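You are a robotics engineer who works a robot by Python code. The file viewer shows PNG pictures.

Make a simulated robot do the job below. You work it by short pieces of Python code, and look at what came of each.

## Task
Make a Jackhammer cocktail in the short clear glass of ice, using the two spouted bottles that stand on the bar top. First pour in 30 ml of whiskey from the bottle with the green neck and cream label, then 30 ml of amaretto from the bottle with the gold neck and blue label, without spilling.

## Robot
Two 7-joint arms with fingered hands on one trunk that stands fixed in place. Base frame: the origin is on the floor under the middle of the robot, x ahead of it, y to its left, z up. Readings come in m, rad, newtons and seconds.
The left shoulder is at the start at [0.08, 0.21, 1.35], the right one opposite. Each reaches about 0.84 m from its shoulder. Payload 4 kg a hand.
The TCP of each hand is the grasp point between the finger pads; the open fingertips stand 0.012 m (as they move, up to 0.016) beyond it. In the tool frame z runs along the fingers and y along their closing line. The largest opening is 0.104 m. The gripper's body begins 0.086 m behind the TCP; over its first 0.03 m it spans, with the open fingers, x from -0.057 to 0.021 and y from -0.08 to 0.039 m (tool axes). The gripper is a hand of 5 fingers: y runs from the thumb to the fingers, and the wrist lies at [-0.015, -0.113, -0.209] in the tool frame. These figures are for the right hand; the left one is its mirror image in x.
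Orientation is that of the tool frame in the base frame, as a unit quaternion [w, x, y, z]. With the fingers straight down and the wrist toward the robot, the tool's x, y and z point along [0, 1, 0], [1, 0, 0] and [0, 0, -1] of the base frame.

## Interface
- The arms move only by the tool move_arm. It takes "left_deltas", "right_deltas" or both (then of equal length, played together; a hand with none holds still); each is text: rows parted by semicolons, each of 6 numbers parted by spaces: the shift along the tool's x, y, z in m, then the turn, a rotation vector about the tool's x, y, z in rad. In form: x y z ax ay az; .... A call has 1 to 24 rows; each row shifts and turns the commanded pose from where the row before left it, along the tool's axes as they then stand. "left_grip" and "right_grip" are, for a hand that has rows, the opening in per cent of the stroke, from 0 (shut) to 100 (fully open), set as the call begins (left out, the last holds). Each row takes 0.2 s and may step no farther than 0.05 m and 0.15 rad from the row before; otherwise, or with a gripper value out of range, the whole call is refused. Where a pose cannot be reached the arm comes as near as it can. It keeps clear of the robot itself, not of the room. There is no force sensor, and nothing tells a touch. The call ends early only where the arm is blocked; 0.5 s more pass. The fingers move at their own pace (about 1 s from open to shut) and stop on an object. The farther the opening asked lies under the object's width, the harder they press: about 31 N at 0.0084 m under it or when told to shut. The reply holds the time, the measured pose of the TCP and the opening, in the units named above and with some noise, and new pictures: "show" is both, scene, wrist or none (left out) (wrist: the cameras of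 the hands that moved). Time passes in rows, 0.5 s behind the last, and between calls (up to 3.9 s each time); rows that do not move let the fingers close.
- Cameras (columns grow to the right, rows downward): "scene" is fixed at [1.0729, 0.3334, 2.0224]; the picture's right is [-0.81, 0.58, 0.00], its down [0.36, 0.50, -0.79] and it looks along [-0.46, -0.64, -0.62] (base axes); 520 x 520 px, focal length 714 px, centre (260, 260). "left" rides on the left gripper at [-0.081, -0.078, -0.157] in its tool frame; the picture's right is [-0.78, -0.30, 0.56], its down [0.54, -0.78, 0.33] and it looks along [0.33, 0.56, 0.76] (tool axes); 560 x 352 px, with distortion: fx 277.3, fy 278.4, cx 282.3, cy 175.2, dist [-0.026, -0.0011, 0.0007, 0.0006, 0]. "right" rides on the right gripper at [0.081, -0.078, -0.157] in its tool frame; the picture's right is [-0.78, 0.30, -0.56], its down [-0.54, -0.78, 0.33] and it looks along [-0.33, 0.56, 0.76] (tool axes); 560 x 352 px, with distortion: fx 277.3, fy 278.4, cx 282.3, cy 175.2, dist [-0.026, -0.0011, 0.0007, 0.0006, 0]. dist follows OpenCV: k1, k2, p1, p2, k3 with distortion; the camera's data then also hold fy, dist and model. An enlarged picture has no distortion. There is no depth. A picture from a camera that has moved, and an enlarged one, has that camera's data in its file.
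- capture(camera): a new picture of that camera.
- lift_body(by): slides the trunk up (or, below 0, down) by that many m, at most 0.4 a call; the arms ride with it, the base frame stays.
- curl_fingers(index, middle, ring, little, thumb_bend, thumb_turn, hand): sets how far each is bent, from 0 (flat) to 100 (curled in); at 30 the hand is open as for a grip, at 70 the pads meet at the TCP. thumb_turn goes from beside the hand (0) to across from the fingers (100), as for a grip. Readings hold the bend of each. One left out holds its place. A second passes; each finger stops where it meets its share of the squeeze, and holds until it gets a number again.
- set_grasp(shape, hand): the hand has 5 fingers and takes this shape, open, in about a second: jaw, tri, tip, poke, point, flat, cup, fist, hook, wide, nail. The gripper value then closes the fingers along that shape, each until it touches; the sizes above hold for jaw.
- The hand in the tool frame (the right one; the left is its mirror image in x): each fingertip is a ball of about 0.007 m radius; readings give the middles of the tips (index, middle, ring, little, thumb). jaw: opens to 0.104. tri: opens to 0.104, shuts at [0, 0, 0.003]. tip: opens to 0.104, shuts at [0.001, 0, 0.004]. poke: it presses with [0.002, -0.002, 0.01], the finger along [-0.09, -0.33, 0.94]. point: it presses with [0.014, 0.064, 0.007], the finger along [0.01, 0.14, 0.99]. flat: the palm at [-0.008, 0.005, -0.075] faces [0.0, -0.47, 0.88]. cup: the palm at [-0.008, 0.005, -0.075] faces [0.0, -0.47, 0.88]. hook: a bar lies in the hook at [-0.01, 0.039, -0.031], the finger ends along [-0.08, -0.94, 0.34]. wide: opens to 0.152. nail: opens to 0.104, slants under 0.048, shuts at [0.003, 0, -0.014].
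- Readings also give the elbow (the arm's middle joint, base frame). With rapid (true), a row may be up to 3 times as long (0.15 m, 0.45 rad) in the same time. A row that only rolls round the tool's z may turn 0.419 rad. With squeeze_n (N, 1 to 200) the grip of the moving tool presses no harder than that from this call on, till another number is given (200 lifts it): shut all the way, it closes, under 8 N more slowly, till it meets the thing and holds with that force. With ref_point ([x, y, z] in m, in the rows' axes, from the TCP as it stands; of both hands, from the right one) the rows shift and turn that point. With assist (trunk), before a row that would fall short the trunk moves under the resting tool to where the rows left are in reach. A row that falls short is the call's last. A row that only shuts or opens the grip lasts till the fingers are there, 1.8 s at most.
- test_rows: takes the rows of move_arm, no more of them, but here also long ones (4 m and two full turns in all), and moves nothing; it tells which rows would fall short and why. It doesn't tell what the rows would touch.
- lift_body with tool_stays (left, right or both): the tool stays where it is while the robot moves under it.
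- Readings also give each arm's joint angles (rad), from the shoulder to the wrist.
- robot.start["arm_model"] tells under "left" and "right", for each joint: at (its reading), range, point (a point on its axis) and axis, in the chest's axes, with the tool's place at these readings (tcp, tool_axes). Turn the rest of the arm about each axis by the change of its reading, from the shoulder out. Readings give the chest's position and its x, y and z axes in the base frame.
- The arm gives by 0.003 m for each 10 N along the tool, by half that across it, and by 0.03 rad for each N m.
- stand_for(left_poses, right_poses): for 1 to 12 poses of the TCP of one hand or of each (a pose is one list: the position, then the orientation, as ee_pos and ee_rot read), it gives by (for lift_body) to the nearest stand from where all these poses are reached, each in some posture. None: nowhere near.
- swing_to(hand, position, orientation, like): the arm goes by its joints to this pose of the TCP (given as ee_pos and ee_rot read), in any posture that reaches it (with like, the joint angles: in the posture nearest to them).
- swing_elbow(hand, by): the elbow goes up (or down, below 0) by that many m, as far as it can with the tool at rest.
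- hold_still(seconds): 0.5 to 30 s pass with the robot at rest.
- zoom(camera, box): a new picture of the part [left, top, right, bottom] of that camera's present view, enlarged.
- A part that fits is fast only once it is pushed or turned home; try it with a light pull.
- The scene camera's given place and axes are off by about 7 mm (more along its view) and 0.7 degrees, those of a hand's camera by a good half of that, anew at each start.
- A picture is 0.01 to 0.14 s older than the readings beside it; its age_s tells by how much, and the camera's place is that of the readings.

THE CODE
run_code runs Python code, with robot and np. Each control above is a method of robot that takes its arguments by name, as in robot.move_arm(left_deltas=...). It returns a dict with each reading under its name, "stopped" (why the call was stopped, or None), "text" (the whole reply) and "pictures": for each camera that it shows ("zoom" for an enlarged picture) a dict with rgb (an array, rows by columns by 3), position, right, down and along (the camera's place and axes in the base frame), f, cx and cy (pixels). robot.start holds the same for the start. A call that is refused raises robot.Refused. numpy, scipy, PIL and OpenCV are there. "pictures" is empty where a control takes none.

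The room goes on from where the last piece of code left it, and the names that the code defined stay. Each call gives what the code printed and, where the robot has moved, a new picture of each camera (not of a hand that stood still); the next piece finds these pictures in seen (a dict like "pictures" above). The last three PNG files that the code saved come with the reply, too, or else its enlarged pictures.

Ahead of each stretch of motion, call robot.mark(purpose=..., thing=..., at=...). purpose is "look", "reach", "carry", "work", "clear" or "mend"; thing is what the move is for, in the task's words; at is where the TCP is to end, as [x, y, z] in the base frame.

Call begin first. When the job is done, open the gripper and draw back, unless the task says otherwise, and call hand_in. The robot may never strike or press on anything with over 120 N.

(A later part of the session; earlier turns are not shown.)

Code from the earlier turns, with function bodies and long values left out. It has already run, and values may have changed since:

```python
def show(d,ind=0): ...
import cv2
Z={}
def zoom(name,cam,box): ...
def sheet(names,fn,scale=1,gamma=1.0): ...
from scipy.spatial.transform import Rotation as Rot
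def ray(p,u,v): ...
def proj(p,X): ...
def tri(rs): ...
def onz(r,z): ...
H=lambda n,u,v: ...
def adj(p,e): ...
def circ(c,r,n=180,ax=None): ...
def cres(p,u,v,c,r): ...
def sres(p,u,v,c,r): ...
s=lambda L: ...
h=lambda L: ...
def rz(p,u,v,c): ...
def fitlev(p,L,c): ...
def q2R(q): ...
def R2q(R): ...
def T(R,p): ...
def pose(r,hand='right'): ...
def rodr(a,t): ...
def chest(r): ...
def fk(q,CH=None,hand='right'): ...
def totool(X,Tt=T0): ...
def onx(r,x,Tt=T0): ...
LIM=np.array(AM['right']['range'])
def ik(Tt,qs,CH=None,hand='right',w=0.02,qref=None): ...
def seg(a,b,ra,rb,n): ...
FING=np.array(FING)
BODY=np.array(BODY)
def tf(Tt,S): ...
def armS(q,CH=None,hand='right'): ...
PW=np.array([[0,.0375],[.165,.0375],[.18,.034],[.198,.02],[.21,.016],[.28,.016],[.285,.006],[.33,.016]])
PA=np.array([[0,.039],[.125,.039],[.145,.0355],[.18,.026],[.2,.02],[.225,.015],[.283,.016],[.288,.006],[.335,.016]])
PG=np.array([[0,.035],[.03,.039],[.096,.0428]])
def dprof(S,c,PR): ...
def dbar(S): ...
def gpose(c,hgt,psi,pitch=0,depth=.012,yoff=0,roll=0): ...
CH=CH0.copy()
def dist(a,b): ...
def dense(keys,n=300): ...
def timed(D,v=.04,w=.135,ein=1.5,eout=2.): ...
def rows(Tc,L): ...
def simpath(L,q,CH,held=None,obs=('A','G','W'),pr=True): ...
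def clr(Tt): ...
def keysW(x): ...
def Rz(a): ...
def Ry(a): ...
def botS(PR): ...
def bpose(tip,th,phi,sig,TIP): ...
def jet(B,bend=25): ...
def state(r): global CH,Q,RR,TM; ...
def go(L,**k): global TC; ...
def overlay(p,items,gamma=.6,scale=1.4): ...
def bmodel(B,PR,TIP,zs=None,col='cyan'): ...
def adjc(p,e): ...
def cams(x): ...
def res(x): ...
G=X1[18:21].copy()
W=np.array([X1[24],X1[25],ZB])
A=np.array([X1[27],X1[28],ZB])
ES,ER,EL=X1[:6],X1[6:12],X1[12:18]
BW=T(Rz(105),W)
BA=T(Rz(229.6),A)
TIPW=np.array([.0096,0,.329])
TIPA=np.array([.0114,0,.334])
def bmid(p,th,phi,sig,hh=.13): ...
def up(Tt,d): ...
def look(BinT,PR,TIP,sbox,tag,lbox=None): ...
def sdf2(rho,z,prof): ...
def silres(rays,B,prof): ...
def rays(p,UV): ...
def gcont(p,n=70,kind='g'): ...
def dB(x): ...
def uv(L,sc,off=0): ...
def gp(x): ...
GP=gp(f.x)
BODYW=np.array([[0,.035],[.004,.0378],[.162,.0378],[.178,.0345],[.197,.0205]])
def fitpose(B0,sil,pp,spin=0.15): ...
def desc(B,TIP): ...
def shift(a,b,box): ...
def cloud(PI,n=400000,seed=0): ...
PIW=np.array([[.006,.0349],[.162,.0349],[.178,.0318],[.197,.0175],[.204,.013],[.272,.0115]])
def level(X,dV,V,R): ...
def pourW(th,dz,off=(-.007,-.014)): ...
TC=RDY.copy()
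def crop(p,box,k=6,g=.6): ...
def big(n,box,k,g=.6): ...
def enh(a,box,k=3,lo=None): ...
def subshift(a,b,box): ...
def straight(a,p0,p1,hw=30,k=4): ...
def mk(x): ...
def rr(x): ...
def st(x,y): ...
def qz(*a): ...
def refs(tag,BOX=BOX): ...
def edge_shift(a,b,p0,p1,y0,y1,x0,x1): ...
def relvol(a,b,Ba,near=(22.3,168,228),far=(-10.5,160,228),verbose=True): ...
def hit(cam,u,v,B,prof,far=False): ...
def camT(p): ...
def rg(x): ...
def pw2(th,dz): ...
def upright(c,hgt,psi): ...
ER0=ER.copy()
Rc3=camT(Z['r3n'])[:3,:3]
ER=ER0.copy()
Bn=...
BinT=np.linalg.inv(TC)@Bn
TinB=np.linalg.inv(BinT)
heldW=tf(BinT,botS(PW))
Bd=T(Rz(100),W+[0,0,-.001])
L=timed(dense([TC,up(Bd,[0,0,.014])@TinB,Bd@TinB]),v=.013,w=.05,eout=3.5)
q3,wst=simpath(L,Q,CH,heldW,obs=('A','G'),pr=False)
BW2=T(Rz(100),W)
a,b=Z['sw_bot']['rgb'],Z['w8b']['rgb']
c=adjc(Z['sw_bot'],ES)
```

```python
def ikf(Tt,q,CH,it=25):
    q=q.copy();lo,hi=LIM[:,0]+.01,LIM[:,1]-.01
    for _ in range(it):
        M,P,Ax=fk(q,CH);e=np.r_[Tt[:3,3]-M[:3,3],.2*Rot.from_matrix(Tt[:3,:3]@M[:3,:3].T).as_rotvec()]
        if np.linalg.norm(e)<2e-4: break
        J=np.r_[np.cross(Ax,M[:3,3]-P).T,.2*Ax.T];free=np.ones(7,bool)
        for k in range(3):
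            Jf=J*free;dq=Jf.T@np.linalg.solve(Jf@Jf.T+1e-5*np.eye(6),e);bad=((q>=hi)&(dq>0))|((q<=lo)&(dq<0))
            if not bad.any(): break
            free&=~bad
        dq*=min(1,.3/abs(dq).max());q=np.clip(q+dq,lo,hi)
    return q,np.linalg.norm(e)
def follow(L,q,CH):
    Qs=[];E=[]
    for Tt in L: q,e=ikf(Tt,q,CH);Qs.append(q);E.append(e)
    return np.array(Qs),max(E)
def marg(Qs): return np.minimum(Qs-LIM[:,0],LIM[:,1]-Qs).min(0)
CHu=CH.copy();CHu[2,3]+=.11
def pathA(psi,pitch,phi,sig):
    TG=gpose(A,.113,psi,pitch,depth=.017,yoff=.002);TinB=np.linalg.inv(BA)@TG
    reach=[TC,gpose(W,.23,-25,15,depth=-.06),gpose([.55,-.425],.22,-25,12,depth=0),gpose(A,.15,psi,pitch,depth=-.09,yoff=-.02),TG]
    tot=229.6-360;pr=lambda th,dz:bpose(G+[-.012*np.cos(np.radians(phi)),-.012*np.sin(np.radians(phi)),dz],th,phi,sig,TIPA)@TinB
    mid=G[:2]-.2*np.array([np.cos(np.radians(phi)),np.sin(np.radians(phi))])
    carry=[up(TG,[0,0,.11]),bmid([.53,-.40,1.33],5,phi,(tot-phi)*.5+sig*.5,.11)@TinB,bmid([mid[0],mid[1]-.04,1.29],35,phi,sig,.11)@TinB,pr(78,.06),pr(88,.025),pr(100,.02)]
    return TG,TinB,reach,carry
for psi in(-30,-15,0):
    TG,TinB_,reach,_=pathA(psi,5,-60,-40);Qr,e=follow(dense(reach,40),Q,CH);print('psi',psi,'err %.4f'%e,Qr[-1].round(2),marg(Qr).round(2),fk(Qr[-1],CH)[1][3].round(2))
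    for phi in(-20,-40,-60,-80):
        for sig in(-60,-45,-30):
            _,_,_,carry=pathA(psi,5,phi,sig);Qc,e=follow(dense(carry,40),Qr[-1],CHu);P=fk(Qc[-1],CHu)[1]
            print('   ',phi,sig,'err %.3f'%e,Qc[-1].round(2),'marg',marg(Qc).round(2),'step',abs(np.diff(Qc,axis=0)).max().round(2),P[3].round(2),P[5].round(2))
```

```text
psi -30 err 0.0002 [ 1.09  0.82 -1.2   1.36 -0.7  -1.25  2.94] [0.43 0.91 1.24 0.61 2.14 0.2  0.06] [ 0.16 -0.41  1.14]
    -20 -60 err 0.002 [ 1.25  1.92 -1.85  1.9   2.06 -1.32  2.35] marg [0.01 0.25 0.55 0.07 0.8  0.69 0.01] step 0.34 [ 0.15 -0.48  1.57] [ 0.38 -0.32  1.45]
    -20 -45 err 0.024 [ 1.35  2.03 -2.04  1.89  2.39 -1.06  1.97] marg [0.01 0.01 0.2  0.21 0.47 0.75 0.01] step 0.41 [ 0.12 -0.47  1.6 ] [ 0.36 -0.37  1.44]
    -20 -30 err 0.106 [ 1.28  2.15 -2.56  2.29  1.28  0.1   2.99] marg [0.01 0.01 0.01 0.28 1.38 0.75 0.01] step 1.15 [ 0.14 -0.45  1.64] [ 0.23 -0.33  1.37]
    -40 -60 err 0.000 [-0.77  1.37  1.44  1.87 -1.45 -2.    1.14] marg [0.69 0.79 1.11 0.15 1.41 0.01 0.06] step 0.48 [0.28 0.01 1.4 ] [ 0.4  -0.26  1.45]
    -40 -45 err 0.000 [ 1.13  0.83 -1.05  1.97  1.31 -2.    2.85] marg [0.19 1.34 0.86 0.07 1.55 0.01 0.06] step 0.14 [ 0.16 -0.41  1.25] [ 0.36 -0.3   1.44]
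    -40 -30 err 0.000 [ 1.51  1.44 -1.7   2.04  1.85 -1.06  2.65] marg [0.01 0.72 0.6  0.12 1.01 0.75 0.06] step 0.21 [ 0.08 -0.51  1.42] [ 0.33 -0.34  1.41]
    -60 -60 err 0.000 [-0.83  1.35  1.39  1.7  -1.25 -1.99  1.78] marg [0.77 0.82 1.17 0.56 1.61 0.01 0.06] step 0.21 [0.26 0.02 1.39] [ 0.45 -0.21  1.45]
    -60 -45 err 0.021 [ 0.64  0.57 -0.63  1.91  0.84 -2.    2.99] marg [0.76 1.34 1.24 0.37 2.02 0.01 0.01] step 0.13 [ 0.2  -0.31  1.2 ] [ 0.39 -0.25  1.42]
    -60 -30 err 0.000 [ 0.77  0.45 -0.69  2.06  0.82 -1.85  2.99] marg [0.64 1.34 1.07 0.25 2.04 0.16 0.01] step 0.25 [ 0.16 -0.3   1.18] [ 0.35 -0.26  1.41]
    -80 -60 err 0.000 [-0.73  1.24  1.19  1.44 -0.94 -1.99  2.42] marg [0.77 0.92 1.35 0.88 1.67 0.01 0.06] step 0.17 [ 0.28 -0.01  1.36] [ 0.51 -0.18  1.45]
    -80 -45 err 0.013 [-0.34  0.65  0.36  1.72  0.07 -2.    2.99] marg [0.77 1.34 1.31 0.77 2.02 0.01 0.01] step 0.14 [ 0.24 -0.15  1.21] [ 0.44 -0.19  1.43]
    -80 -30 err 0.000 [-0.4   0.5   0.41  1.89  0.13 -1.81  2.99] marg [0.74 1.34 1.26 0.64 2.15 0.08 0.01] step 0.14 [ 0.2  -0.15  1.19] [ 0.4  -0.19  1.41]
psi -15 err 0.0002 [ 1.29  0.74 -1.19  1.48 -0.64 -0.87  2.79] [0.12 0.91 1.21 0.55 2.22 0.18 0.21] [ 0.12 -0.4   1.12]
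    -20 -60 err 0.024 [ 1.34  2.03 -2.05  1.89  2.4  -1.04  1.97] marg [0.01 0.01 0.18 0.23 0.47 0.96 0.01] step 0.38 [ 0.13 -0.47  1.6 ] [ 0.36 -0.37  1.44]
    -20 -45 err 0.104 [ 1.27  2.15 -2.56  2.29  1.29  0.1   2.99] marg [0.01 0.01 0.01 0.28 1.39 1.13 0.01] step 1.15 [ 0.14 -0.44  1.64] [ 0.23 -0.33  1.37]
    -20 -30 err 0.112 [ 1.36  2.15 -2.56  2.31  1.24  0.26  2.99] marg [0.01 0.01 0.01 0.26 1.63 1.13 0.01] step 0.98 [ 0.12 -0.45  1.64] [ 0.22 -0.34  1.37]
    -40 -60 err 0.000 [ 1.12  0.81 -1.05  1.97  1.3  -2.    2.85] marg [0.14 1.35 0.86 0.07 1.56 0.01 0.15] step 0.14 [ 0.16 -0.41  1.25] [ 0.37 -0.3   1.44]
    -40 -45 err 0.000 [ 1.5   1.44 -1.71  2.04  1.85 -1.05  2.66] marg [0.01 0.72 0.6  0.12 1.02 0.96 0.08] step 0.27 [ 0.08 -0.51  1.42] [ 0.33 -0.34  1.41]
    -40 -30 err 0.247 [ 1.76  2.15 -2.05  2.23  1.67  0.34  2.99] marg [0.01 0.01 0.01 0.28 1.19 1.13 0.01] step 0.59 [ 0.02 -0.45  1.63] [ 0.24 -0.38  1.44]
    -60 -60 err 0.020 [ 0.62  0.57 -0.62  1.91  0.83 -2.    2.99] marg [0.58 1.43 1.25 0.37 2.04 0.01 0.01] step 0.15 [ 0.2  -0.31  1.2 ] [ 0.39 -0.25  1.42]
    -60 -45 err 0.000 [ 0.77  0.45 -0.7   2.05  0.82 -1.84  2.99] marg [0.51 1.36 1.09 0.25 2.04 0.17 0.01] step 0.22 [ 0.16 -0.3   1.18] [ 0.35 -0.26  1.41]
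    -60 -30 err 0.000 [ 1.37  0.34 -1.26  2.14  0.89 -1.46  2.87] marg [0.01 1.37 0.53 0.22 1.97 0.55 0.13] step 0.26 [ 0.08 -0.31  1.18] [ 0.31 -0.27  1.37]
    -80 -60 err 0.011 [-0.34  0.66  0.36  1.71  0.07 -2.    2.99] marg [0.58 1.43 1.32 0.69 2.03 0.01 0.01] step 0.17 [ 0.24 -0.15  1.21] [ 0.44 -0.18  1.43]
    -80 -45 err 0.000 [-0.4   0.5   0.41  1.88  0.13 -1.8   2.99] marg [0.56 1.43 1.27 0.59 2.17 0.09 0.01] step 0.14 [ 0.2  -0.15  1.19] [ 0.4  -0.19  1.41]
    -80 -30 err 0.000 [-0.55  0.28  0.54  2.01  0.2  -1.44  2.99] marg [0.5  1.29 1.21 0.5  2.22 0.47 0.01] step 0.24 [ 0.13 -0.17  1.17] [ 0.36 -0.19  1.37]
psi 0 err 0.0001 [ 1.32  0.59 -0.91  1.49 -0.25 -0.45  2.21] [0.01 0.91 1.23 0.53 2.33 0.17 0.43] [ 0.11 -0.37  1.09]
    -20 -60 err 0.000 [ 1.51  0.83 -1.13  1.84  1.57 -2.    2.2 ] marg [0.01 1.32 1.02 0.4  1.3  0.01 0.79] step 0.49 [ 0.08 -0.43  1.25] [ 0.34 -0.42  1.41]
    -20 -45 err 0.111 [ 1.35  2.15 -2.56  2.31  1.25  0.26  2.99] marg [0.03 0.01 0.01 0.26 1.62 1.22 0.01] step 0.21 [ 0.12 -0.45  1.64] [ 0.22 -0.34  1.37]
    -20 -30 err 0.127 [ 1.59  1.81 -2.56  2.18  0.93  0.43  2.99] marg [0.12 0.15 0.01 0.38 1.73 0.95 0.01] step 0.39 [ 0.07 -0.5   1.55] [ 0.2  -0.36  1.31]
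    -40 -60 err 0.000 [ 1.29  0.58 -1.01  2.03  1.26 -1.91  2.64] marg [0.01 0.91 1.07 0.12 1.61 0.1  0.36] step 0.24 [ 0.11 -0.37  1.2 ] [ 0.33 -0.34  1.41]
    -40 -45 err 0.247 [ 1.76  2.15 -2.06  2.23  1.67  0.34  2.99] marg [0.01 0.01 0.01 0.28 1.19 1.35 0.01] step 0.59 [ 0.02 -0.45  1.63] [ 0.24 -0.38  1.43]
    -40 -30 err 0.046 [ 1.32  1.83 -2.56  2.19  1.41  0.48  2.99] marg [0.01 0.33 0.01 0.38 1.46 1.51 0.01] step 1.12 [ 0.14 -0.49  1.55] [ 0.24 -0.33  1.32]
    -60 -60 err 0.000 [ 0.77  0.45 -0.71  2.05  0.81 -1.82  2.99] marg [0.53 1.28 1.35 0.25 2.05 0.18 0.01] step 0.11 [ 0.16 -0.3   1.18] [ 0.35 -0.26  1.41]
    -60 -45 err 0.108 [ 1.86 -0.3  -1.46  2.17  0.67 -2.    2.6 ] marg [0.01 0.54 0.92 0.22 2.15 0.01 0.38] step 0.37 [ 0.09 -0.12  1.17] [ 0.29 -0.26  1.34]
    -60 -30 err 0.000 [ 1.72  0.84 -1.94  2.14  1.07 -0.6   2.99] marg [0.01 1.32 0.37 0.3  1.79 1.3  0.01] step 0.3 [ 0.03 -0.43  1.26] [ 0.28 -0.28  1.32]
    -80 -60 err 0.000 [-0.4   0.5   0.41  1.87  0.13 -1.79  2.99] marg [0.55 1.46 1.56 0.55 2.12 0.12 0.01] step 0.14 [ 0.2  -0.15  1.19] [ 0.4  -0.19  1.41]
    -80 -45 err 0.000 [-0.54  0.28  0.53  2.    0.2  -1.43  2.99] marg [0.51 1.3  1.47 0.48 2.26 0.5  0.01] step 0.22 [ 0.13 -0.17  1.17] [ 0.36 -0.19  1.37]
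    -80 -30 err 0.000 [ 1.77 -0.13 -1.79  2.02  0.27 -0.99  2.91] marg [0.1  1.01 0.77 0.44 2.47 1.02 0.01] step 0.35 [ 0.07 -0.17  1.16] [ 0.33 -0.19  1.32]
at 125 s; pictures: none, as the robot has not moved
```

```python
MID=LIM.mean(1);HALF=(LIM[:,1]-LIM[:,0])/2
def ikn(Tt,q,CH,it=60,k=.15):
    q=q.copy();lo,hi=LIM[:,0]+.01,LIM[:,1]-.01
    for i in range(it):
        M,P,Ax=fk(q,CH);e=np.r_[Tt[:3,3]-M[:3,3],.2*Rot.from_matrix(Tt[:3,:3]@M[:3,:3].T).as_rotvec()]
        J=np.r_[np.cross(Ax,M[:3,3]-P).T,.2*Ax.T];Ji=J.T@np.linalg.inv(J@J.T+1e-5*np.eye(6))
        g=-(np.exp(-(hi-q)/.2)-np.exp(-(q-lo)/.2))*k
        dq=Ji@e+((np.eye(7)-Ji@J)@g if i<it-4 else 0);dq*=min(1,.4/abs(dq).max());q=np.clip(q+dq,lo,hi)
    return q,np.linalg.norm(e)
seeds=[np.array(x) for x in([1.25,1.7,-1.85,1.9,2.,-1.3,2.3],[1.5,.84,-2.1,2.,2.1,.35,2.],[-.5,.8,.8,1.9,0,-1.4,2.8],[1.3,1.,-1.5,2.,-1.5,1.2,-.5],[1.3,1.,-1.5,2.,-1.,-.8,-1.])]
for psi in(-35,-15,5):
    TG=gpose(A,.113,psi,5,depth=.017,yoff=.002);TinB_=np.linalg.inv(BA)@TG
    for phi in(0,-25,-50,-75,-100):
        for sig in(-50,-25):
            Tt=bpose(G+[0,0,.02],97,phi,sig,TIPA)@TinB_;o=[]
            for i,sd in enumerate(seeds):
                q,e=ikn(Tt,sd,CHu);m=marg(q[None]).min()
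                if e<.001 and m>.25 and all(abs(q-x).max()>.3 for x in o): o.append(q);print(psi,phi,sig,'m %.2f'%m,q.round(2),'elbow',fk(q,CHu)[1][3].round(2),'wrist',fk(q,CHu)[1][5].round(2))
```

```text
-35 0 -50 m 0.42 [ 1.45  1.7  -1.74  1.75  1.86 -1.52  1.78] elbow [ 0.1  -0.51  1.5 ] wrist [ 0.38 -0.41  1.44]
-35 0 -50 m 0.41 [ 1.46  1.67 -1.72  1.75 -1.31  1.55 -1.35] elbow [ 0.1  -0.51  1.49] wrist [ 0.38 -0.41  1.44]
-35 0 -25 m 0.35 [ 1.52  1.6  -1.81  1.5   2.19 -1.55  1.43] elbow [ 0.08 -0.51  1.47] wrist [ 0.37 -0.5   1.4 ]
-35 0 -25 m 0.34 [ 1.52  1.58 -1.78  1.5  -0.98  1.57 -1.69] elbow [ 0.08 -0.51  1.47] wrist [ 0.37 -0.5   1.4 ]
-35 -25 -50 m 0.49 [ 1.32  1.66 -1.7   1.92  1.85 -1.39  2.51] elbow [ 0.14 -0.5   1.49] wrist [ 0.37 -0.32  1.44]
-35 -25 -50 m 0.52 [ 1.33  1.57 -1.64  1.92 -1.36  1.48 -0.61] elbow [ 0.14 -0.51  1.46] wrist [ 0.37 -0.32  1.44]
-35 -25 -25 m 0.27 [ 1.6   1.54 -1.78  1.89  2.07 -1.17  2.1 ] elbow [ 0.05 -0.51  1.45] wrist [ 0.33 -0.4   1.4 ]
-35 -25 -25 m 0.25 [ 1.61  1.06 -1.42  1.89  1.69 -1.63  2.24] elbow [ 0.05 -0.47  1.31] wrist [ 0.33 -0.4   1.4 ]
-35 -25 -25 m 0.26 [ 1.6   1.52 -1.76  1.89 -1.09  1.19 -1.04] elbow [ 0.05 -0.51  1.45] wrist [ 0.33 -0.4   1.4 ]
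-35 -50 -50 m 0.37 [-0.82  1.65  1.7   1.86 -1.5  -1.64  1.35] elbow [0.27 0.02 1.49] wrist [ 0.41 -0.25  1.44]
-35 -50 -50 m 0.58 [ 1.04  1.49 -1.57  1.86 -1.48  1.42  0.07] elbow [ 0.22 -0.48  1.43] wrist [ 0.41 -0.25  1.44]
-35 -50 -25 m 0.46 [ 1.41  1.16 -1.58  2.07 -1.71  1.18 -0.14] elbow [ 0.11 -0.49  1.34] wrist [ 0.33 -0.3   1.4 ]
-35 -50 -25 m 0.26 [ 1.23  1.9  -2.06  2.07 -1.11  0.43 -0.3 ] elbow [ 0.16 -0.48  1.57] wrist [ 0.33 -0.3   1.4 ]
-35 -75 -50 m 0.37 [-0.86  1.52  1.58  1.6  -1.29 -1.64  2.09] elbow [0.26 0.03 1.44] wrist [ 0.47 -0.19  1.44]
-35 -75 -50 m 0.61 [ 0.74  1.45 -1.52  1.6  -1.61  1.4   0.54] elbow [ 0.29 -0.43  1.42] wrist [ 0.47 -0.19  1.44]
-35 -75 -50 m 0.39 [ 0.74  1.61 -1.68  1.6   1.69 -1.24 -2.61] elbow [ 0.29 -0.43  1.47] wrist [ 0.47 -0.19  1.44]
-35 -75 -25 m 0.62 [ 0.99  1.19 -1.55  1.95 -2.15  1.16  0.65] elbow [ 0.22 -0.45  1.35] wrist [ 0.38 -0.21  1.4 ]
-35 -75 -25 m 0.54 [ 0.93  1.63 -1.84  1.95  1.15 -0.77 -2.23] elbow [ 0.25 -0.46  1.48] wrist [ 0.38 -0.21  1.4 ]
-35 -100 -50 m 0.61 [ 0.5   1.45 -1.45  1.2  -1.72  1.39  0.82] elbow [ 0.33 -0.37  1.42] wrist [ 0.55 -0.16  1.44]
-35 -100 -50 m 0.62 [ 0.5   1.55 -1.6   1.2   1.57 -1.29 -2.32] elbow [ 0.34 -0.37  1.45] wrist [ 0.55 -0.16  1.44]
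-35 -100 -25 m 0.29 [-0.96  1.16  1.37  1.59 -0.77 -1.29  2.71] elbow [0.22 0.02 1.33] wrist [ 0.46 -0.14  1.4 ]
-35 -100 -25 m 0.28 [-0.86  0.92  1.06  1.59  2.58  1.44 -0.22] elbow [ 0.22 -0.02  1.27] wrist [ 0.46 -0.14  1.4 ]
-35 -100 -25 m 0.56 [ 0.63  1.3  -1.51  1.59 -2.31  1.22  1.15] elbow [ 0.3  -0.4   1.38] wrist [ 0.46 -0.14  1.4 ]
-35 -100 -25 m 0.78 [ 0.63  1.38 -1.59  1.59  0.9  -1.16 -1.93] elbow [ 0.31 -0.4   1.4 ] wrist [ 0.46 -0.14  1.4 ]
-15 0 -50 m 0.36 [ 1.51  1.62 -1.8   1.57  2.12 -1.53  1.5 ] elbow [ 0.08 -0.51  1.48] wrist [ 0.37 -0.48  1.41]
-15 0 -50 m 0.35 [ 1.52  1.58 -1.76  1.57 -1.06  1.56 -1.62] elbow [ 0.08 -0.51  1.47] wrist [ 0.37 -0.48  1.41]
-15 0 -25 m 0.32 [ 1.52  1.45 -1.85  1.29  2.39 -1.69  1.25] elbow [ 0.08 -0.51  1.43] wrist [ 0.36 -0.55  1.34]
-15 0 -25 m 0.35 [ 1.51  1.49 -1.9   1.29 -0.7   1.66 -1.92] elbow [ 0.08 -0.51  1.44] wrist [ 0.36 -0.55  1.34]
-15 -25 -50 m 0.32 [ 1.54  1.56 -1.75  1.91  2.   -1.2   2.2 ] elbow [ 0.07 -0.51  1.46] wrist [ 0.34 -0.39  1.41]
-15 -25 -50 m 0.31 [ 1.56  1.13 -1.45  1.91  1.68 -1.61  2.31] elbow [ 0.07 -0.48  1.33] wrist [ 0.34 -0.39  1.41]
-15 -25 -50 m 0.30 [ 1.57  1.34 -1.6   1.91 -1.31  1.4  -0.87] elbow [ 0.06 -0.5   1.39] wrist [ 0.34 -0.39  1.41]
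-15 -50 -50 m 0.54 [ 1.32  1.23 -1.57  2.03 -1.69  1.23 -0.07] elbow [ 0.13 -0.49  1.36] wrist [ 0.35 -0.29  1.41]
-15 -50 -50 m 0.32 [ 1.2   1.85 -1.97  2.03 -1.22  0.6  -0.16] elbow [ 0.17 -0.48  1.55] wrist [ 0.35 -0.29  1.41]
-15 -50 -25 m 0.37 [ 1.5   1.54 -2.09  2.09  1.96 -0.27  2.49] elbow [ 0.09 -0.51  1.46] wrist [ 0.29 -0.33  1.34]
-15 -50 -25 m 0.39 [ 1.48  1.58 -2.11  2.09 -1.08  0.22 -0.73] elbow [ 0.09 -0.51  1.47] wrist [ 0.29 -0.33  1.34]
-15 -75 -50 m 0.69 [ 0.93  1.24 -1.52  1.88 -2.03  1.2   0.64] elbow [ 0.24 -0.45  1.36] wrist [ 0.4  -0.2   1.41]
-15 -75 -50 m 0.52 [ 0.89  1.64 -1.82  1.88  1.32 -0.83 -2.34] elbow [ 0.26 -0.46  1.49] wrist [ 0.4  -0.2   1.41]
-15 -75 -25 m 0.36 [-1.15  0.3   1.31  2.06  0.28 -1.37  2.64] elbow [ 0.1  -0.13  1.17] wrist [ 0.33 -0.21  1.34]
-15 -75 -25 m 0.51 [ 1.04  1.45 -2.02  2.06  0.27 -0.66 -1.71] elbow [ 0.22 -0.48  1.43] wrist [ 0.33 -0.21  1.34]
-15 -100 -50 m 0.34 [-0.81  0.99  1.07  1.52  2.53  1.51 -0.24] elbow [ 0.24 -0.02  1.29] wrist [ 0.48 -0.15  1.41]
-15 -100 -50 m 0.36 [-0.92  1.34  1.5   1.52 -0.96 -1.25  2.64] elbow [0.24 0.03 1.39] wrist [ 0.48 -0.15  1.41]
-15 -100 -50 m 0.67 [ 0.61  1.31 -1.47  1.52 -2.19  1.25  1.07] elbow [ 0.31 -0.39  1.38] wrist [ 0.48 -0.15  1.41]
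-15 -100 -50 m 0.74 [ 0.61  1.42 -1.59  1.52  1.05 -1.16 -2.01] elbow [ 0.31 -0.4   1.42] wrist [ 0.48 -0.15  1.41]
-15 -100 -25 m 0.43 [-1.17  1.04  1.56  1.72 -0.48 -0.86  2.58] elbow [0.16 0.03 1.31] wrist [ 0.42 -0.13  1.34]
-15 -100 -25 m 0.85 [ 0.68  1.11 -1.62  1.72  0.24 -1.16 -1.77] elbow [ 0.28 -0.4   1.33] wrist [ 0.42 -0.13  1.34]
5 0 -50 m 0.34 [ 1.52  1.49 -1.84  1.36  2.34 -1.64  1.3 ] elbow [ 0.08 -0.51  1.44] wrist [ 0.37 -0.53  1.36]
5 0 -50 m 0.35 [ 1.52  1.5  -1.87  1.36 -0.78  1.62 -1.86] elbow [ 0.08 -0.51  1.44] wrist [ 0.37 -0.53  1.36]
5 -50 -50 m 0.38 [ 1.39  1.67 -2.11  2.09  1.97 -0.24  2.62] elbow [ 0.12 -0.51  1.5 ] wrist [ 0.3  -0.32  1.36]
5 -50 -50 m 0.41 [ 1.35  1.74 -2.16  2.09 -0.95  0.17 -0.71] elbow [ 0.13 -0.5   1.52] wrist [ 0.3  -0.32  1.36]
5 -50 -25 m 0.57 [-0.74 -0.38  1.08  1.99  1.48 -1.14  2.06] elbow [-0.02 -0.28  1.18] wrist [ 0.26 -0.34  1.27]
5 -75 -50 m 0.43 [-1.05  0.43  1.25  2.03  0.16 -1.5   2.58] elbow [ 0.13 -0.1   1.18] wrist [ 0.35 -0.21  1.36]
5 -75 -50 m 0.33 [ 1.15  0.9  -1.63  2.03 -2.54  1.    0.59] elbow [ 0.16 -0.43  1.27] wrist [ 0.35 -0.21  1.36]
5 -75 -50 m 0.54 [ 0.99  1.52 -1.99  2.03  0.49 -0.65 -1.8 ] elbow [ 0.23 -0.47  1.45] wrist [ 0.35 -0.21  1.36]
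5 -75 -25 m 0.33 [ 1.14  1.18 -2.19  2.    2.53  0.69  1.86] elbow [ 0.19 -0.47  1.36] wrist [ 0.3  -0.21  1.27]
5 -75 -25 m 0.27 [-0.45 -0.16  0.41  2.    0.57 -0.64  2.73] elbow [ 0.02 -0.23  1.17] wrist [ 0.3  -0.21  1.27]
5 -75 -25 m 0.43 [ 1.23  1.06 -2.13  2.   -0.54 -0.61 -1.49] elbow [ 0.15 -0.47  1.32] wrist [ 0.3  -0.21  1.27]
5 -100 -50 m 0.40 [-1.11  1.08  1.52  1.68 -0.57 -0.95  2.61] elbow [0.18 0.03 1.32] wrist [ 0.43 -0.13  1.36]
5 -100 -50 m 0.86 [ 0.66  1.19 -1.62  1.68  0.4  -1.15 -1.8 ] elbow [ 0.29 -0.4   1.35] wrist [ 0.43 -0.13  1.36]
5 -100 -25 m 0.40 [-1.34  0.73  1.58  1.67 -0.13 -0.42  2.61] elbow [ 0.11 -0.01  1.24] wrist [ 0.39 -0.11  1.27]
5 -100 -25 m 0.25 [ 0.71  0.55 -1.4   1.67  2.61  0.94  1.22] elbow [ 0.19 -0.32  1.2 ] wrist [ 0.39 -0.11  1.27]
5 -100 -25 m 0.90 [ 0.73  0.79 -1.64  1.67 -0.45 -1.06 -1.66] elbow [ 0.23 -0.37  1.25] wrist [ 0.39 -0.11  1.27]
at 125 s; pictures: none, as the robot has not moved
```

```python
W2=W.copy()
def allclr(L,Qs,CH,held=None,obs='AGW'):
    O={'A':(A,PA),'G':(G,PG),'W':(W,PW)};w={}
    for Tt,q in zip(L,Qs):
        Sb=np.r_[tf(Tt,BODY),tf(Tt,FING)];Sa=armS(q,CH);o={}
        for k in obs:
            o['h'+k]=dprof(Sb,*O[k]);o['a'+k]=dprof(Sa,*O[k])
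            if held is not None: o['b'+k]=dprof(tf(Tt,held),*O[k])
        o['bar']=dbar(np.r_[Sb,Sa]);o['low']=(np.r_[Sb,Sa][:,2]-np.r_[Sb,Sa][:,3]).min()-1.03
        if held is not None: o['bbar']=dbar(tf(Tt,held));o['blow']=(tf(Tt,held)[:,2]-held[:,3]).min()-1.03
        for k,v in o.items(): w[k]=min(w.get(k,9),round(float(v),3))
    return w
def planA(psi,pitch,phi,sig):
    TG=gpose(A,.113,psi,pitch,depth=.017,yoff=.002);TinB=np.linalg.inv(BA)@TG
    out=[TC,gpose(W,.152,-3,17,depth=-.004,yoff=.002),gpose(W,.233,-25,16,depth=-.06,yoff=-.003),gpose([.585,-.43],.24,-28,16,depth=0),gpose([.505,-.465],.205,-30,13,depth=0),gpose(A,.135,psi,pitch,depth=-.068,yoff=0)]
    jh=np.radians(phi-18)
    pr=lambda th,dz:bpose(G+[-.01*np.cos(jh),-.01*np.sin(jh),dz],th,phi,sig,TIPA)@TinB
    carry=[up(TG,[0,0,.11]),bmid([.50,-.49,1.30],22,-50,-70,.11)@TinB,bmid([.42,-.37,1.25],52,-35,-57,.11)@TinB,pr(76,.065)]
    return TG,TinB,out,carry,[pr(85,.03),pr(92,.02),pr(100,.018),pr(104,.018)]
for psi,pitch in((-22,5),(-22,10),(-28,10)):
  TG,TinB_,out,carry,pour=planA(psi,pitch,-25,-50)
  D=dense(out,45);Qo,e=follow(D,Q,CH);print('psi',psi,pitch,'out err %.4f'%e,Qo[-1].round(2),'marg',marg(Qo).round(2),allclr(D[3:],Qo[3:],CH))
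  D=dense([out[-1],TG],8);Qg,e=follow(D,Qo[-1],CH);print('  grasp',Qg[-1].round(2),fk(Qg[-1],CH)[1][3].round(2),allclr(D,Qg,CH))
  for phi,sig in((-15,-50),(-25,-50),(-25,-40),(-35,-50)):
    TG,TinB_,out,carry,pour=planA(psi,pitch,phi,sig);held=tf(np.linalg.inv(TinB_),botS(PA))
    D=dense(carry,30)+pour;Qc,e=follow(D,Qg[-1],CHu);print('   ',phi,sig,'err %.3f'%e,Qc[-5].round(2),Qc[-2].round(2),'marg',marg(Qc).round(2),'step',abs(np.diff(Qc,axis=0)).max().round(2),allclr(D,Qc,CHu,held,'G'))
```

```text
psi -22 5 out err 0.0002 [ 1.5   0.65 -1.35  1.82 -0.65 -1.14  2.69] marg [0.37 0.91 1.22 0.62 2.21 0.11 0.31] {'hA': 0.028, 'aA': 0.069, 'hG': 0.057, 'aG': 0.04, 'hW': 0.008, 'aW': 0.151, 'bar': 0.09, 'low': 0.026}
  grasp [ 1.21  0.79 -1.23  1.44 -0.67 -1.07  2.89] [ 0.14 -0.41  1.13] {'hA': 0.003, 'aA': 0.141, 'hG': 0.048, 'aG': 0.048, 'hW': 0.101, 'aW': 0.272, 'bar': 0.056, 'low': 0.026}
    -15 -50 err 0.000 [ 1.75  0.61 -1.29  2.08  1.06 -1.89  1.79] [ 1.45  1.04 -1.23  1.82  1.58 -1.99  2.18] marg [0.12 1.03 1.28 0.4  1.17 0.01 0.11] step 0.24 {'hG': 0.09, 'aG': 0.103, 'bG': 0.02, 'bar': 0.081, 'low': 0.091, 'bbar': 0.089, 'blow': 0.097}
    -25 -50 err 0.000 [ 1.69  0.51 -1.36  2.18  0.89 -1.86  2.06] [ 1.36  0.92 -1.16  1.91  1.49 -1.99  2.45] marg [0.18 1.16 1.21 0.38 1.26 0.01 0.11] step 0.27 {'hG': 0.089, 'aG': 0.103, 'bG': 0.02, 'bar': 0.085, 'low': 0.091, 'bbar': 0.089, 'blow': 0.097}
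    -25 -40 err 0.000 [ 1.83  0.42 -1.34  2.12  1.01 -1.83  1.87] [ 1.44  0.78 -1.08  1.9   1.49 -2.    2.34] marg [0.04 1.3  1.22 0.39 1.26 0.01 0.11] step 0.22 {'hG': 0.088, 'aG': 0.103, 'bG': 0.021, 'bar': 0.085, 'low': 0.09, 'bbar': 0.089, 'blow': 0.098}
    -35 -50 err 0.000 [ 1.52  0.46 -1.38  2.22  0.71 -1.83  2.35] [ 1.22  0.81 -1.07  1.97  1.35 -1.99  2.69] marg [0.21 1.28 1.18 0.34 1.39 0.01 0.11] step 0.29 {'hG': 0.087, 'aG': 0.103, 'bG': 0.02, 'bar': 0.086, 'low': 0.091, 'bbar': 0.09, 'blow': 0.097}
psi -22 10 out err 0.0002 [ 1.45  0.69 -1.28  1.85 -0.52 -1.22  2.55] marg [0.42 0.91 1.28 0.62 2.29 0.11 0.45] {'hA': 0.028, 'aA': 0.068, 'hG': 0.057, 'aG': 0.04, 'hW': 0.008, 'aW': 0.151, 'bar': 0.098, 'low': 0.033}
  grasp [ 1.2   0.81 -1.2   1.46 -0.56 -1.11  2.75] [ 0.14 -0.42  1.14] {'hA': 0.002, 'aA': 0.141, 'hG': 0.051, 'aG': 0.049, 'hW': 0.101, 'aW': 0.271, 'bar': 0.061, 'low': 0.033}
    -15 -50 err 0.000 [ 1.63  0.6  -1.18  2.03  1.05 -1.98  1.75] [ 1.41  1.09 -1.27  1.76  1.64 -1.99  2.12] marg [0.24 0.98 1.28 0.44 1.11 0.01 0.25] step 0.24 {'hG': 0.09, 'aG': 0.115, 'bG': 0.02, 'bar': 0.082, 'low': 0.092, 'bbar': 0.089, 'blow': 0.097}
    -25 -50 err 0.000 [ 1.56  0.51 -1.23  2.13  0.92 -1.94  2.01] [ 1.34  0.96 -1.18  1.85  1.55 -1.99  2.39] marg [0.3  1.12 1.33 0.43 1.2  0.01 0.25] step 0.25 {'hG': 0.089, 'aG': 0.115, 'bG': 0.02, 'bar': 0.085, 'low': 0.092, 'bbar': 0.089, 'blow': 0.097}
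    -25 -40 err 0.000 [ 1.67  0.43 -1.2   2.07  1.03 -1.91  1.83] [ 1.41  0.83 -1.11  1.83  1.56 -1.99  2.28] marg [0.19 1.25 1.36 0.44 1.2  0.01 0.25] step 0.23 {'hG': 0.088, 'aG': 0.115, 'bG': 0.021, 'bar': 0.085, 'low': 0.091, 'bbar': 0.089, 'blow': 0.098}
    -35 -50 err 0.000 [ 1.41  0.47 -1.25  2.17  0.77 -1.9   2.29] [ 1.21  0.84 -1.07  1.9   1.42 -1.99  2.63] marg [0.3  1.25 1.31 0.39 1.32 0.01 0.25] step 0.27 {'hG': 0.087, 'aG': 0.115, 'bG': 0.02, 'bar': 0.086, 'low': 0.092, 'bbar': 0.09, 'blow': 0.097}
psi -28 10 out err 0.0002 [ 1.32  0.71 -1.25  1.81 -0.6  -1.38  2.61] marg [0.55 0.91 1.31 0.62 2.26 0.11 0.39] {'hA': 0.029, 'aA': 0.068, 'hG': 0.057, 'aG': 0.04, 'hW': 0.008, 'aW': 0.151, 'bar': 0.098, 'low': 0.037}
  grasp [ 1.12  0.83 -1.18  1.41 -0.59 -1.24  2.8 ] [ 0.16 -0.41  1.14] {'hA': 0.002, 'aA': 0.141, 'hG': 0.033, 'aG': 0.028, 'hW': 0.096, 'aW': 0.26, 'bar': 0.061, 'low': 0.037}
    -15 -50 err 0.000 [ 1.59  0.63 -1.21  2.08  0.98 -2.    1.83] [ 1.37  1.16 -1.3   1.78  1.63 -1.99  2.18] marg [0.28 0.91 1.24 0.42 1.12 0.01 0.2 ] step 0.25 {'hG': 0.096, 'aG': 0.104, 'bG': 0.02, 'bar': 0.082, 'low': 0.094, 'bbar': 0.089, 'blow': 0.097}
    -25 -50 err 0.000 [ 1.46  0.55 -1.22  2.15  0.85 -2.    2.1 ] [ 1.29  1.05 -1.22  1.85  1.56 -1.99  2.45] marg [0.4  1.03 1.3  0.4  1.18 0.01 0.2 ] step 0.26 {'hG': 0.095, 'aG': 0.104, 'bG': 0.02, 'bar': 0.086, 'low': 0.094, 'bbar': 0.089, 'blow': 0.097}
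    -25 -40 err 0.000 [ 1.53  0.41 -1.1   2.11  0.9  -2.    1.88] [ 1.37  0.91 -1.15  1.84  1.56 -1.99  2.35] marg [0.33 1.17 1.39 0.41 1.2  0.01 0.2 ] step 0.24 {'hG': 0.094, 'aG': 0.104, 'bG': 0.021, 'bar': 0.085, 'low': 0.092, 'bbar': 0.089, 'blow': 0.098}
    -35 -50 err 0.000 [ 1.25  0.5  -1.18  2.16  0.7  -2.    2.38] [ 1.16  0.95 -1.13  1.88  1.46 -1.99  2.7 ] marg [0.44 1.15 1.37 0.38 1.29 0.01 0.2 ] step 0.27 {'hG': 0.093, 'aG': 0.104, 'bG': 0.02, 'bar': 0.088, 'low': 0.094, 'bbar': 0.09, 'blow': 0.097}
at 125 s; pictures: none, as the robot has not moved
```

```python
PSA,PIA=-22,8
TGA,TinBA,out,carry,pour=planA(PSA,PIA,-25,-48)
robot.mark(purpose='clear',thing='whiskey bottle',at=[float(v) for v in out[2][:3,3]])
r=go([TC]*2,right_grip=100);print(r['right_fingertips'])
assert r['right_gripper_width']>.095
L=timed(dense([TC]+out[1:3]),v=.025,w=.11,eout=1.5)
Qo,e=follow(L,Q,CH);print(len(L),e,allclr(L,Qo,CH))
r=go(L)
qz('w9b','scene',[72,295,167,390]);qz('w9','scene',[62,205,252,395]);sheet(['w9','w9b'],'a.png',1.5,.6)
```

```text
t 127.5 stopped None pos [ 0.7714 -0.5411  1.2104] off cmd (tool) [ 0.0022 -0.0016 -0.0009] [-0.     0.003 -0.002] w 0.0945
  q [ 0.819  1.173 -1.028  0.803 -0.021 -0.489  2.307] elbow [0.2526, -0.423, 1.2203] chest [0.0032, -0.0012, 1.349] bend [32.0, 30.0, 30.0, 29.0, 35.0, 97.0]
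[[0.0063, 0.0589, 0.0034], [-0.0111, 0.0592, 0.0042], [-0.0281, 0.0592, 0.0001], [-0.0432, 0.0579, -0.0202], [-0.0005, -0.0586, 0.0009]]
Traceback (most recent call last):
  File "code47", line 5, in <module>
    assert r['right_gripper_width']>.095
           ^^^^^^^^^^^^^^^^^^^^^^^^^^^^^
AssertionError
at 128 s; pictures: scene, right
```

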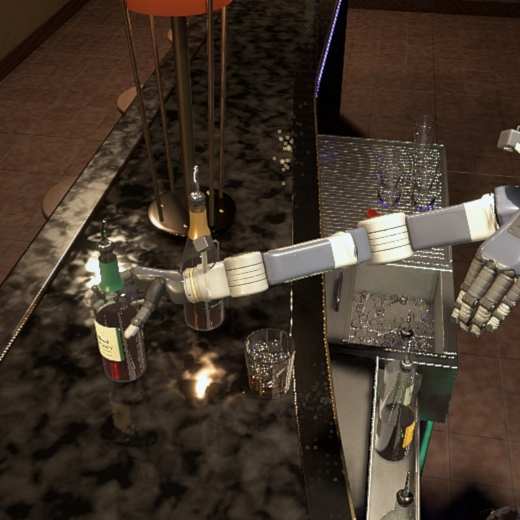

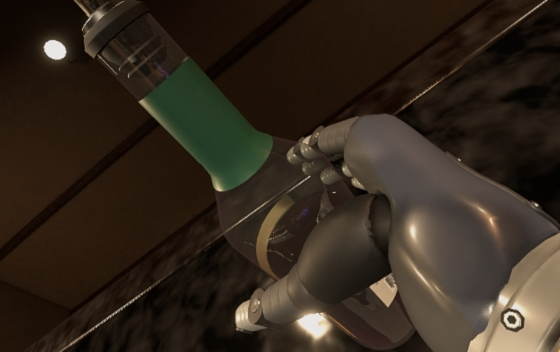

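```python
Lall=timed(dense([TC]+out[1:]),v=.028,w=.12,eout=3)
Qo,e=follow(Lall,Q,CH);wst=allclr(Lall[1:],Qo[1:],CH);print(len(Lall),e,wst)
assert e<.002 and min(v for k,v in wst.items() if k!='hW')>.02 and wst['hW']>.003
k=int(np.argmin([dist(t,out[2])[0] for t in Lall]))+1
r=go(Lall[:k])
robot.mark(purpose='reach',thing='amaretto bottle (gold neck, blue label)',at=[float(v) for v in TGA[:3,3]])
r=go(Lall[k:])
qz('w9b','scene',[72,295,167,390]);qz('a1r','right',[0,0,560,352]);qz('a1s','scene',[150,155,340,345])
sheet([overlay(adjc(Z['a1r'],ER),bmodel(BA,PA,TIPA,zs=[.003,.125,.18,.2,.254,.28]),scale=2)],'a.png')
sheet([overlay(adjc(Z['a1s'],ES),bmodel(BA,PA,TIPA,zs=[.003,.125,.18,.2,.254,.28]),scale=1.5),overlay(adjc(Z['w9b'],ES),[],scale=1.5)],'b.png')
```

```text
21 7.176541356791746e-05 {'hA': 0.029, 'aA': 0.075, 'hG': 0.058, 'aG': 0.043, 'hW': 0.01, 'aW': 0.155, 'bar': 0.095, 'low': 0.036}
t 134.3 stopped None pos [ 0.6899 -0.513   1.3285] off cmd (tool) [ 0.0026 -0.0001 -0.0018] [0.001 0.005 0.003] w 0.0946
  q [ 0.661  1.253 -0.916  1.127 -0.33  -1.464  2.539] elbow [0.2927, -0.3927, 1.2459] chest [0.0048, -0.0022, 1.3513] bend [32.0, 30.0, 30.0, 29.0, 35.0, 97.0]
t 137.8 stopped None pos [ 0.5035 -0.5468  1.223 ] off cmd (tool) [ 0.0021  0.0001 -0.0028] [ 0.002  0.003 -0.001] w 0.0946
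  q [ 1.344  0.497 -1.052  1.848 -0.644 -1.073  2.424] elbow [0.0908, -0.3444, 1.0823] chest [0.0019, -0.0006, 1.3496] bend [32.0, 30.0, 30.0, 29.0, 35.0, 97.0]
at 139 s; pictures: scene, right, a.png, b.png
```

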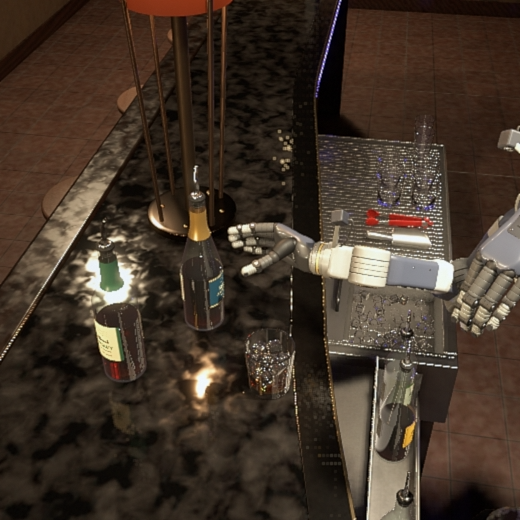

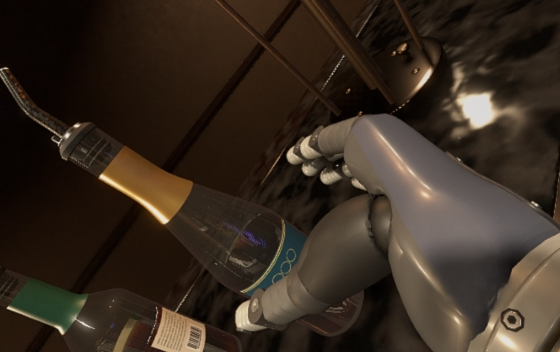

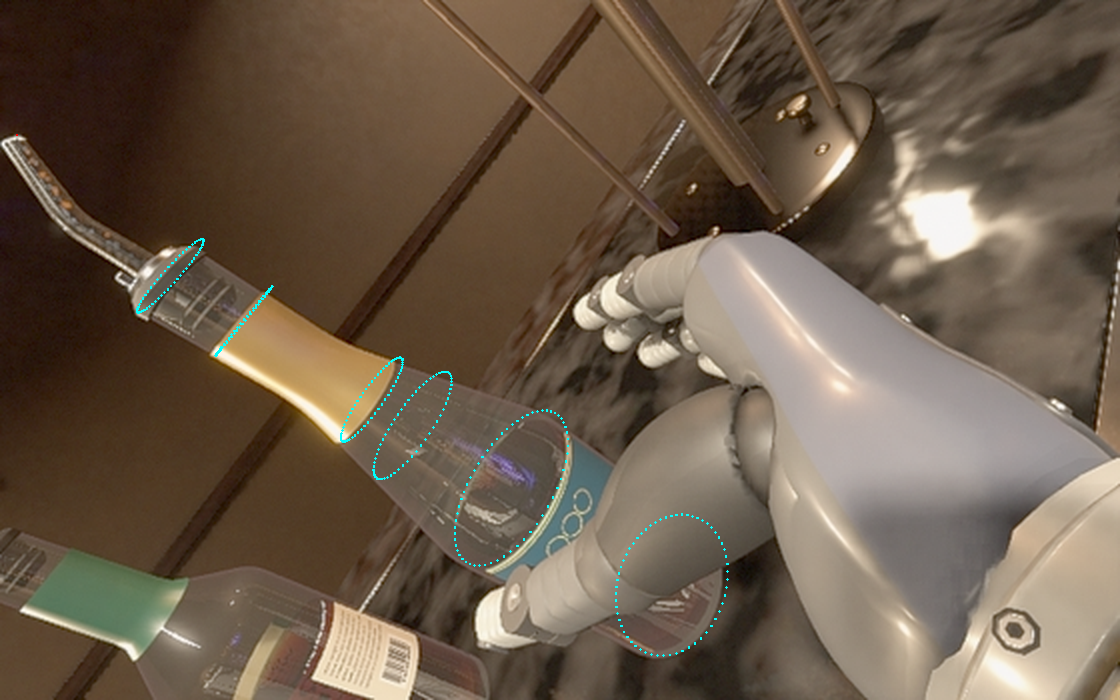

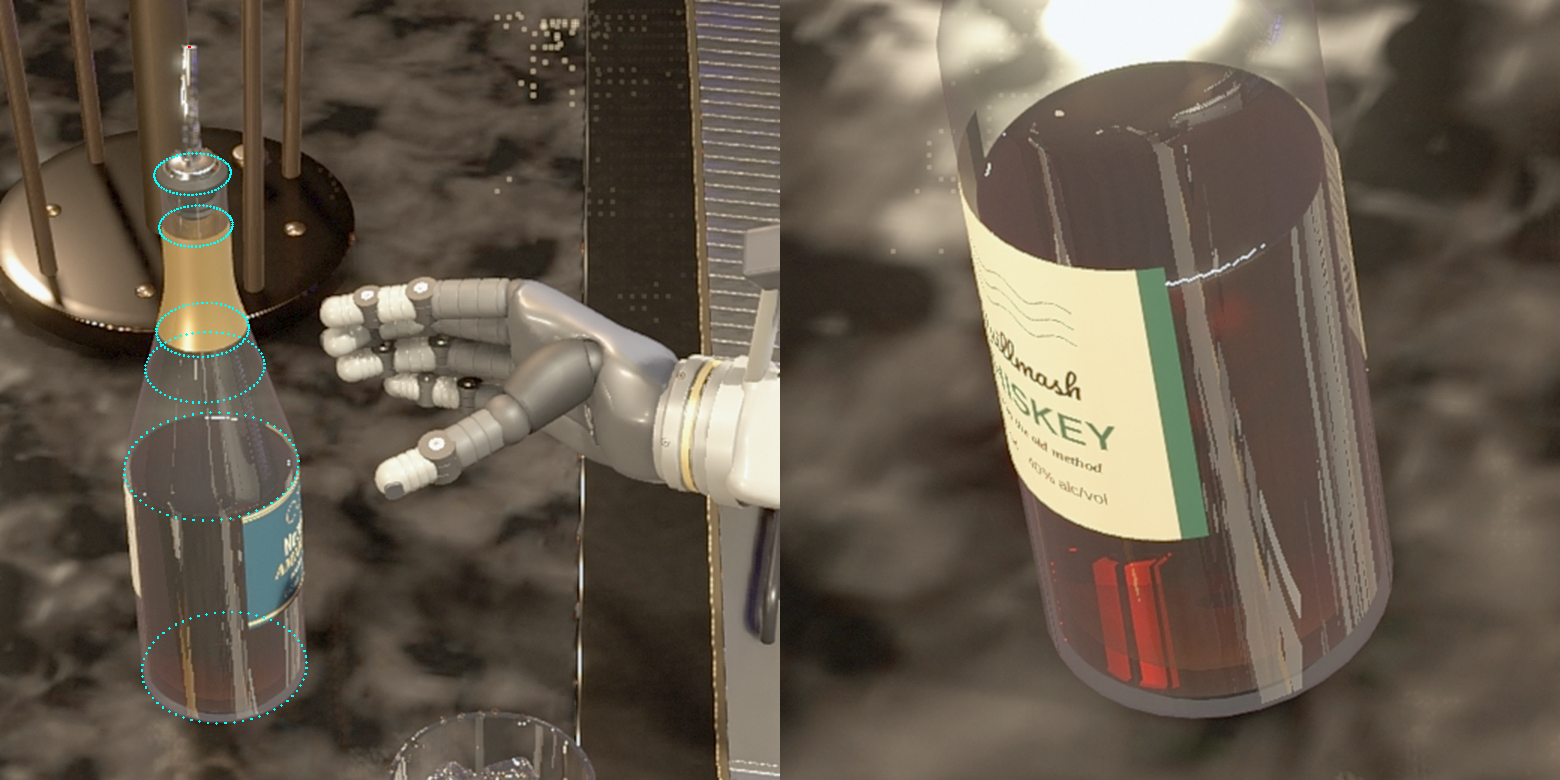

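```python
def swing(q,CH,dz):
    Tt,P,_=fk(q,CH);z1=P[3][2]+dz;q=q.copy()
    for i in range(200):
        M,P,Ax=fk(q,CH)
        if abs(P[3][2]-z1)<.003: break
        J=np.r_[np.cross(Ax,M[:3,3]-P).T,Ax.T];n=np.linalg.svd(J)[2][-1];d=fk(q+1e-3*n,CH)[1][3][2]-P[3][2]
        q,_=ikf(Tt,q+.02*n*np.sign(d)*np.sign(z1-P[3][2]),CH)
    return q
held=tf(np.linalg.inv(TinBA),botS(PA))
for dz in(.12,.18,.24):
    qs=swing(Q,CH,dz);D=dense([TC,TGA],8);Qg,e=follow(D,qs,CH);print(dz,qs.round(2),Qg[-1].round(2))
    for phi,sig in((-25,-48),(-30,-40),(-35,-35)):
        _,_,_,carry,pour=planA(PSA,PIA,phi,sig)
        D=dense(carry,30)+pour;Qc,e=follow(D,Qg[-1],CHu);print('   ',phi,sig,'err %.3f'%e,Qc[-5].round(2),Qc[-2].round(2),'marg',marg(Qc).round(2),'step',abs(np.diff(Qc,axis=0)).max().round(2),fk(Qc[-2],CHu)[1][3].round(2))
def topedge(a,xs,y0,y1):
    g=cv2.cvtColor(a,cv2.COLOR_RGB2GRAY).astype(np.float32);o=[]
    for x in xs:
        p=g[y0:y1,x-1:x+2].mean(1);d=-np.diff(p);i=d.argmax();w=np.clip(d[max(i-2,0):i+3],0,None);o.append((x+.5,y0+1+(w*np.arange(max(i-2,0),max(i-2,0)+len(w))).sum()/w.sum()))
    return o
c=adjc(Z['sw_bot'],ES);sh=subshift(Z['sw_bot']['rgb'],Z['w9b']['rgb'],(200,445,340,490))[0];sh2=subshift(Z['sw_bot']['rgb'],Z['w9b']['rgb'],(230,70,320,100))[0];print(sh,sh2)
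for nm,y0,y1,sd in(('sw_bot',10,45,0),('w9b',30,65,sh)):
    E_=topedge(Z[nm]['rgb'],range(205,290,8),y0,y1);print(nm,np.round([hit(dict(c,position=c['position']+1.1*ray(c,u,v)[1]),u-(sd+np.zeros(2))[0],v-(sd+np.zeros(2))[1],BW,PIW,True)[0][2] for u,v in E_],4))
```

```text
0.12 [ 1.53  1.05 -1.63  1.85 -0.39 -1.36  2.94] [ 1.25  1.   -1.46  1.43 -0.46 -1.18  2.99]
    -25 -48 err 0.000 [ 1.73  0.85 -1.55  2.14  1.16 -1.59  2.17] [ 1.41  1.02 -1.26  1.87  1.61 -1.88  2.39] marg [0.13 1.1  1.02 0.41 1.17 0.08 0.01] step 0.17 [ 0.1  -0.46  1.3 ]
    -30 -40 err 0.000 [ 1.81  0.75 -1.59  2.14  1.16 -1.52  2.15] [ 1.48  0.92 -1.27  1.91  1.6  -1.79  2.43] marg [0.06 1.14 0.97 0.41 1.18 0.18 0.01] step 0.18 [ 0.09 -0.45  1.27]
    -35 -35 err 0.000 [ 1.86  0.67 -1.65  2.15  1.11 -1.45  2.19] [ 1.51  0.82 -1.27  1.95  1.55 -1.72  2.48] marg [0.01 1.14 0.92 0.4  1.23 0.26 0.01] step 0.18 [ 0.08 -0.43  1.25]
0.18 [ 1.51  1.16 -1.71  1.85 -0.33 -1.4   3.05] [ 1.25  1.   -1.46  1.43 -0.46 -1.18  2.99]
    -25 -48 err 0.000 [ 1.73  0.85 -1.55  2.14  1.16 -1.59  2.17] [ 1.41  1.02 -1.26  1.87  1.61 -1.88  2.39] marg [0.13 1.1  1.02 0.41 1.17 0.08 0.01] step 0.17 [ 0.1  -0.46  1.3 ]
    -30 -40 err 0.000 [ 1.81  0.75 -1.59  2.14  1.16 -1.52  2.15] [ 1.48  0.92 -1.27  1.91  1.6  -1.79  2.43] marg [0.06 1.14 0.97 0.41 1.18 0.18 0.01] step 0.18 [ 0.09 -0.45  1.27]
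    -35 -35 err 0.000 [ 1.86  0.67 -1.65  2.15  1.11 -1.45  2.19] [ 1.51  0.82 -1.27  1.95  1.55 -1.72  2.48] marg [0.01 1.14 0.92 0.4  1.23 0.26 0.01] step 0.18 [ 0.08 -0.43  1.25]
0.24 [ 1.51  1.16 -1.71  1.85 -0.33 -1.4   3.05] [ 1.25  1.   -1.46  1.43 -0.46 -1.18  2.99]
    -25 -48 err 0.000 [ 1.73  0.85 -1.55  2.14  1.16 -1.59  2.17] [ 1.41  1.02 -1.26  1.87  1.61 -1.88  2.39] marg [0.13 1.1  1.02 0.41 1.17 0.08 0.01] step 0.17 [ 0.1  -0.46  1.3 ]
    -30 -40 err 0.000 [ 1.81  0.75 -1.59  2.14  1.16 -1.52  2.15] [ 1.48  0.92 -1.27  1.91  1.6  -1.79  2.43] marg [0.06 1.14 0.97 0.41 1.18 0.18 0.01] step 0.18 [ 0.09 -0.45  1.27]
    -35 -35 err 0.000 [ 1.86  0.67 -1.65  2.15  1.11 -1.45  2.19] [ 1.51  0.82 -1.27  1.95  1.55 -1.72  2.48] marg [0.01 1.14 0.92 0.4  1.23 0.26 0.01] step 0.18 [ 0.08 -0.43  1.25]
[ 0.1421 -0.9189] [ 0.561  -0.9717]
sw_bot [0.1352 0.1351 0.1351 0.1351 0.1351 0.1352 0.135  0.1353 0.1351 0.1352 0.1352]
w9b [0.127  0.127  0.127  0.1271 0.127  0.1271 0.127  0.1271 0.1272 0.1272 0.1273]
at 139 s; pictures: none, as the robot has not moved
```

```python
qz('a0s','scene',[158,245,248,335]);qz('a0n','right',[0,50,260,240])
r=robot.swing_elbow(hand='right',by=.085);state(r)
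TGA=gpose(A,.112,PSA,PIA,depth=.016,yoff=.001)
L=timed(dense([TC,gpose(A,.118,PSA,PIA,depth=-.025,yoff=.001),TGA]),v=.02,w=.1,eout=3)
Qg,e=follow(L,Q,CH);print(len(L),e,Qg[-1].round(2),allclr(L,Qg,CH));t=robot.test_rows(right_deltas=rows(TC,L))['text'];print(t);assert 'every row' in t
r=go(L)
ZA=[.003,.125,.18,.2,.254,.28]
qz('a2r','right',[0,0,560,352]);qz('a2s','scene',[150,155,340,345])
sheet([overlay(adjc(Z['a2r'],ER),bmodel(BA,PA,TIPA,zs=ZA),scale=2)],'a.png')
sheet([overlay(adjc(Z['a2s'],ES),bmodel(BA,PA,TIPA,zs=ZA),scale=1.8)],'b.png');print('axis in tool',totool(A+[0,0,.114],TM))
```

```text
t 145.9 stopped None pos [ 0.5032 -0.5473  1.2227] off cmd (tool) [ 0.0018  0.0006 -0.0028] [ 0.003  0.003 -0.002] w 0.0946
  q [ 1.525  0.909 -1.524  1.85  -0.466 -1.304  2.815] elbow [0.0712, -0.4477, 1.1633] chest [0.003, -0.0018, 1.3496] bend [32.0, 30.0, 30.0, 29.0, 35.0, 97.0]
7 0.0001530458573452506 [ 1.26  0.96 -1.43  1.44 -0.48 -1.17  2.96] {'hA': 0.003, 'aA': 0.141, 'hG': 0.051, 'aG': 0.052, 'hW': 0.103, 'aW': 0.273, 'bar': 0.06, 'low': 0.083}
every row is in reach
right fingertips at the last pose, as now bent (base frame): [[0.565, -0.632, 1.193], [0.563, -0.633, 1.176], [0.557, -0.631, 1.16], [0.537, -0.622, 1.148], [0.606, -0.523, 1.187]]
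t 148.4 stopped None pos [ 0.5823 -0.577   1.1878] off cmd (tool) [ 0.0018 -0.0005 -0.0015] [ 0.002 -0.001  0.001] w 0.0946
  q [ 1.194  0.763 -1.15   1.468 -0.628 -1.068  2.759] elbow [0.1382, -0.4034, 1.1287] chest [0.0032, -0.0014, 1.3494] bend [32.0, 30.0, 30.0, 29.0, 35.0, 97.0]
axis in tool [ 0.0002  0.0014 -0.0147]
at 149 s; pictures: scene, right, a.png, b.png
```

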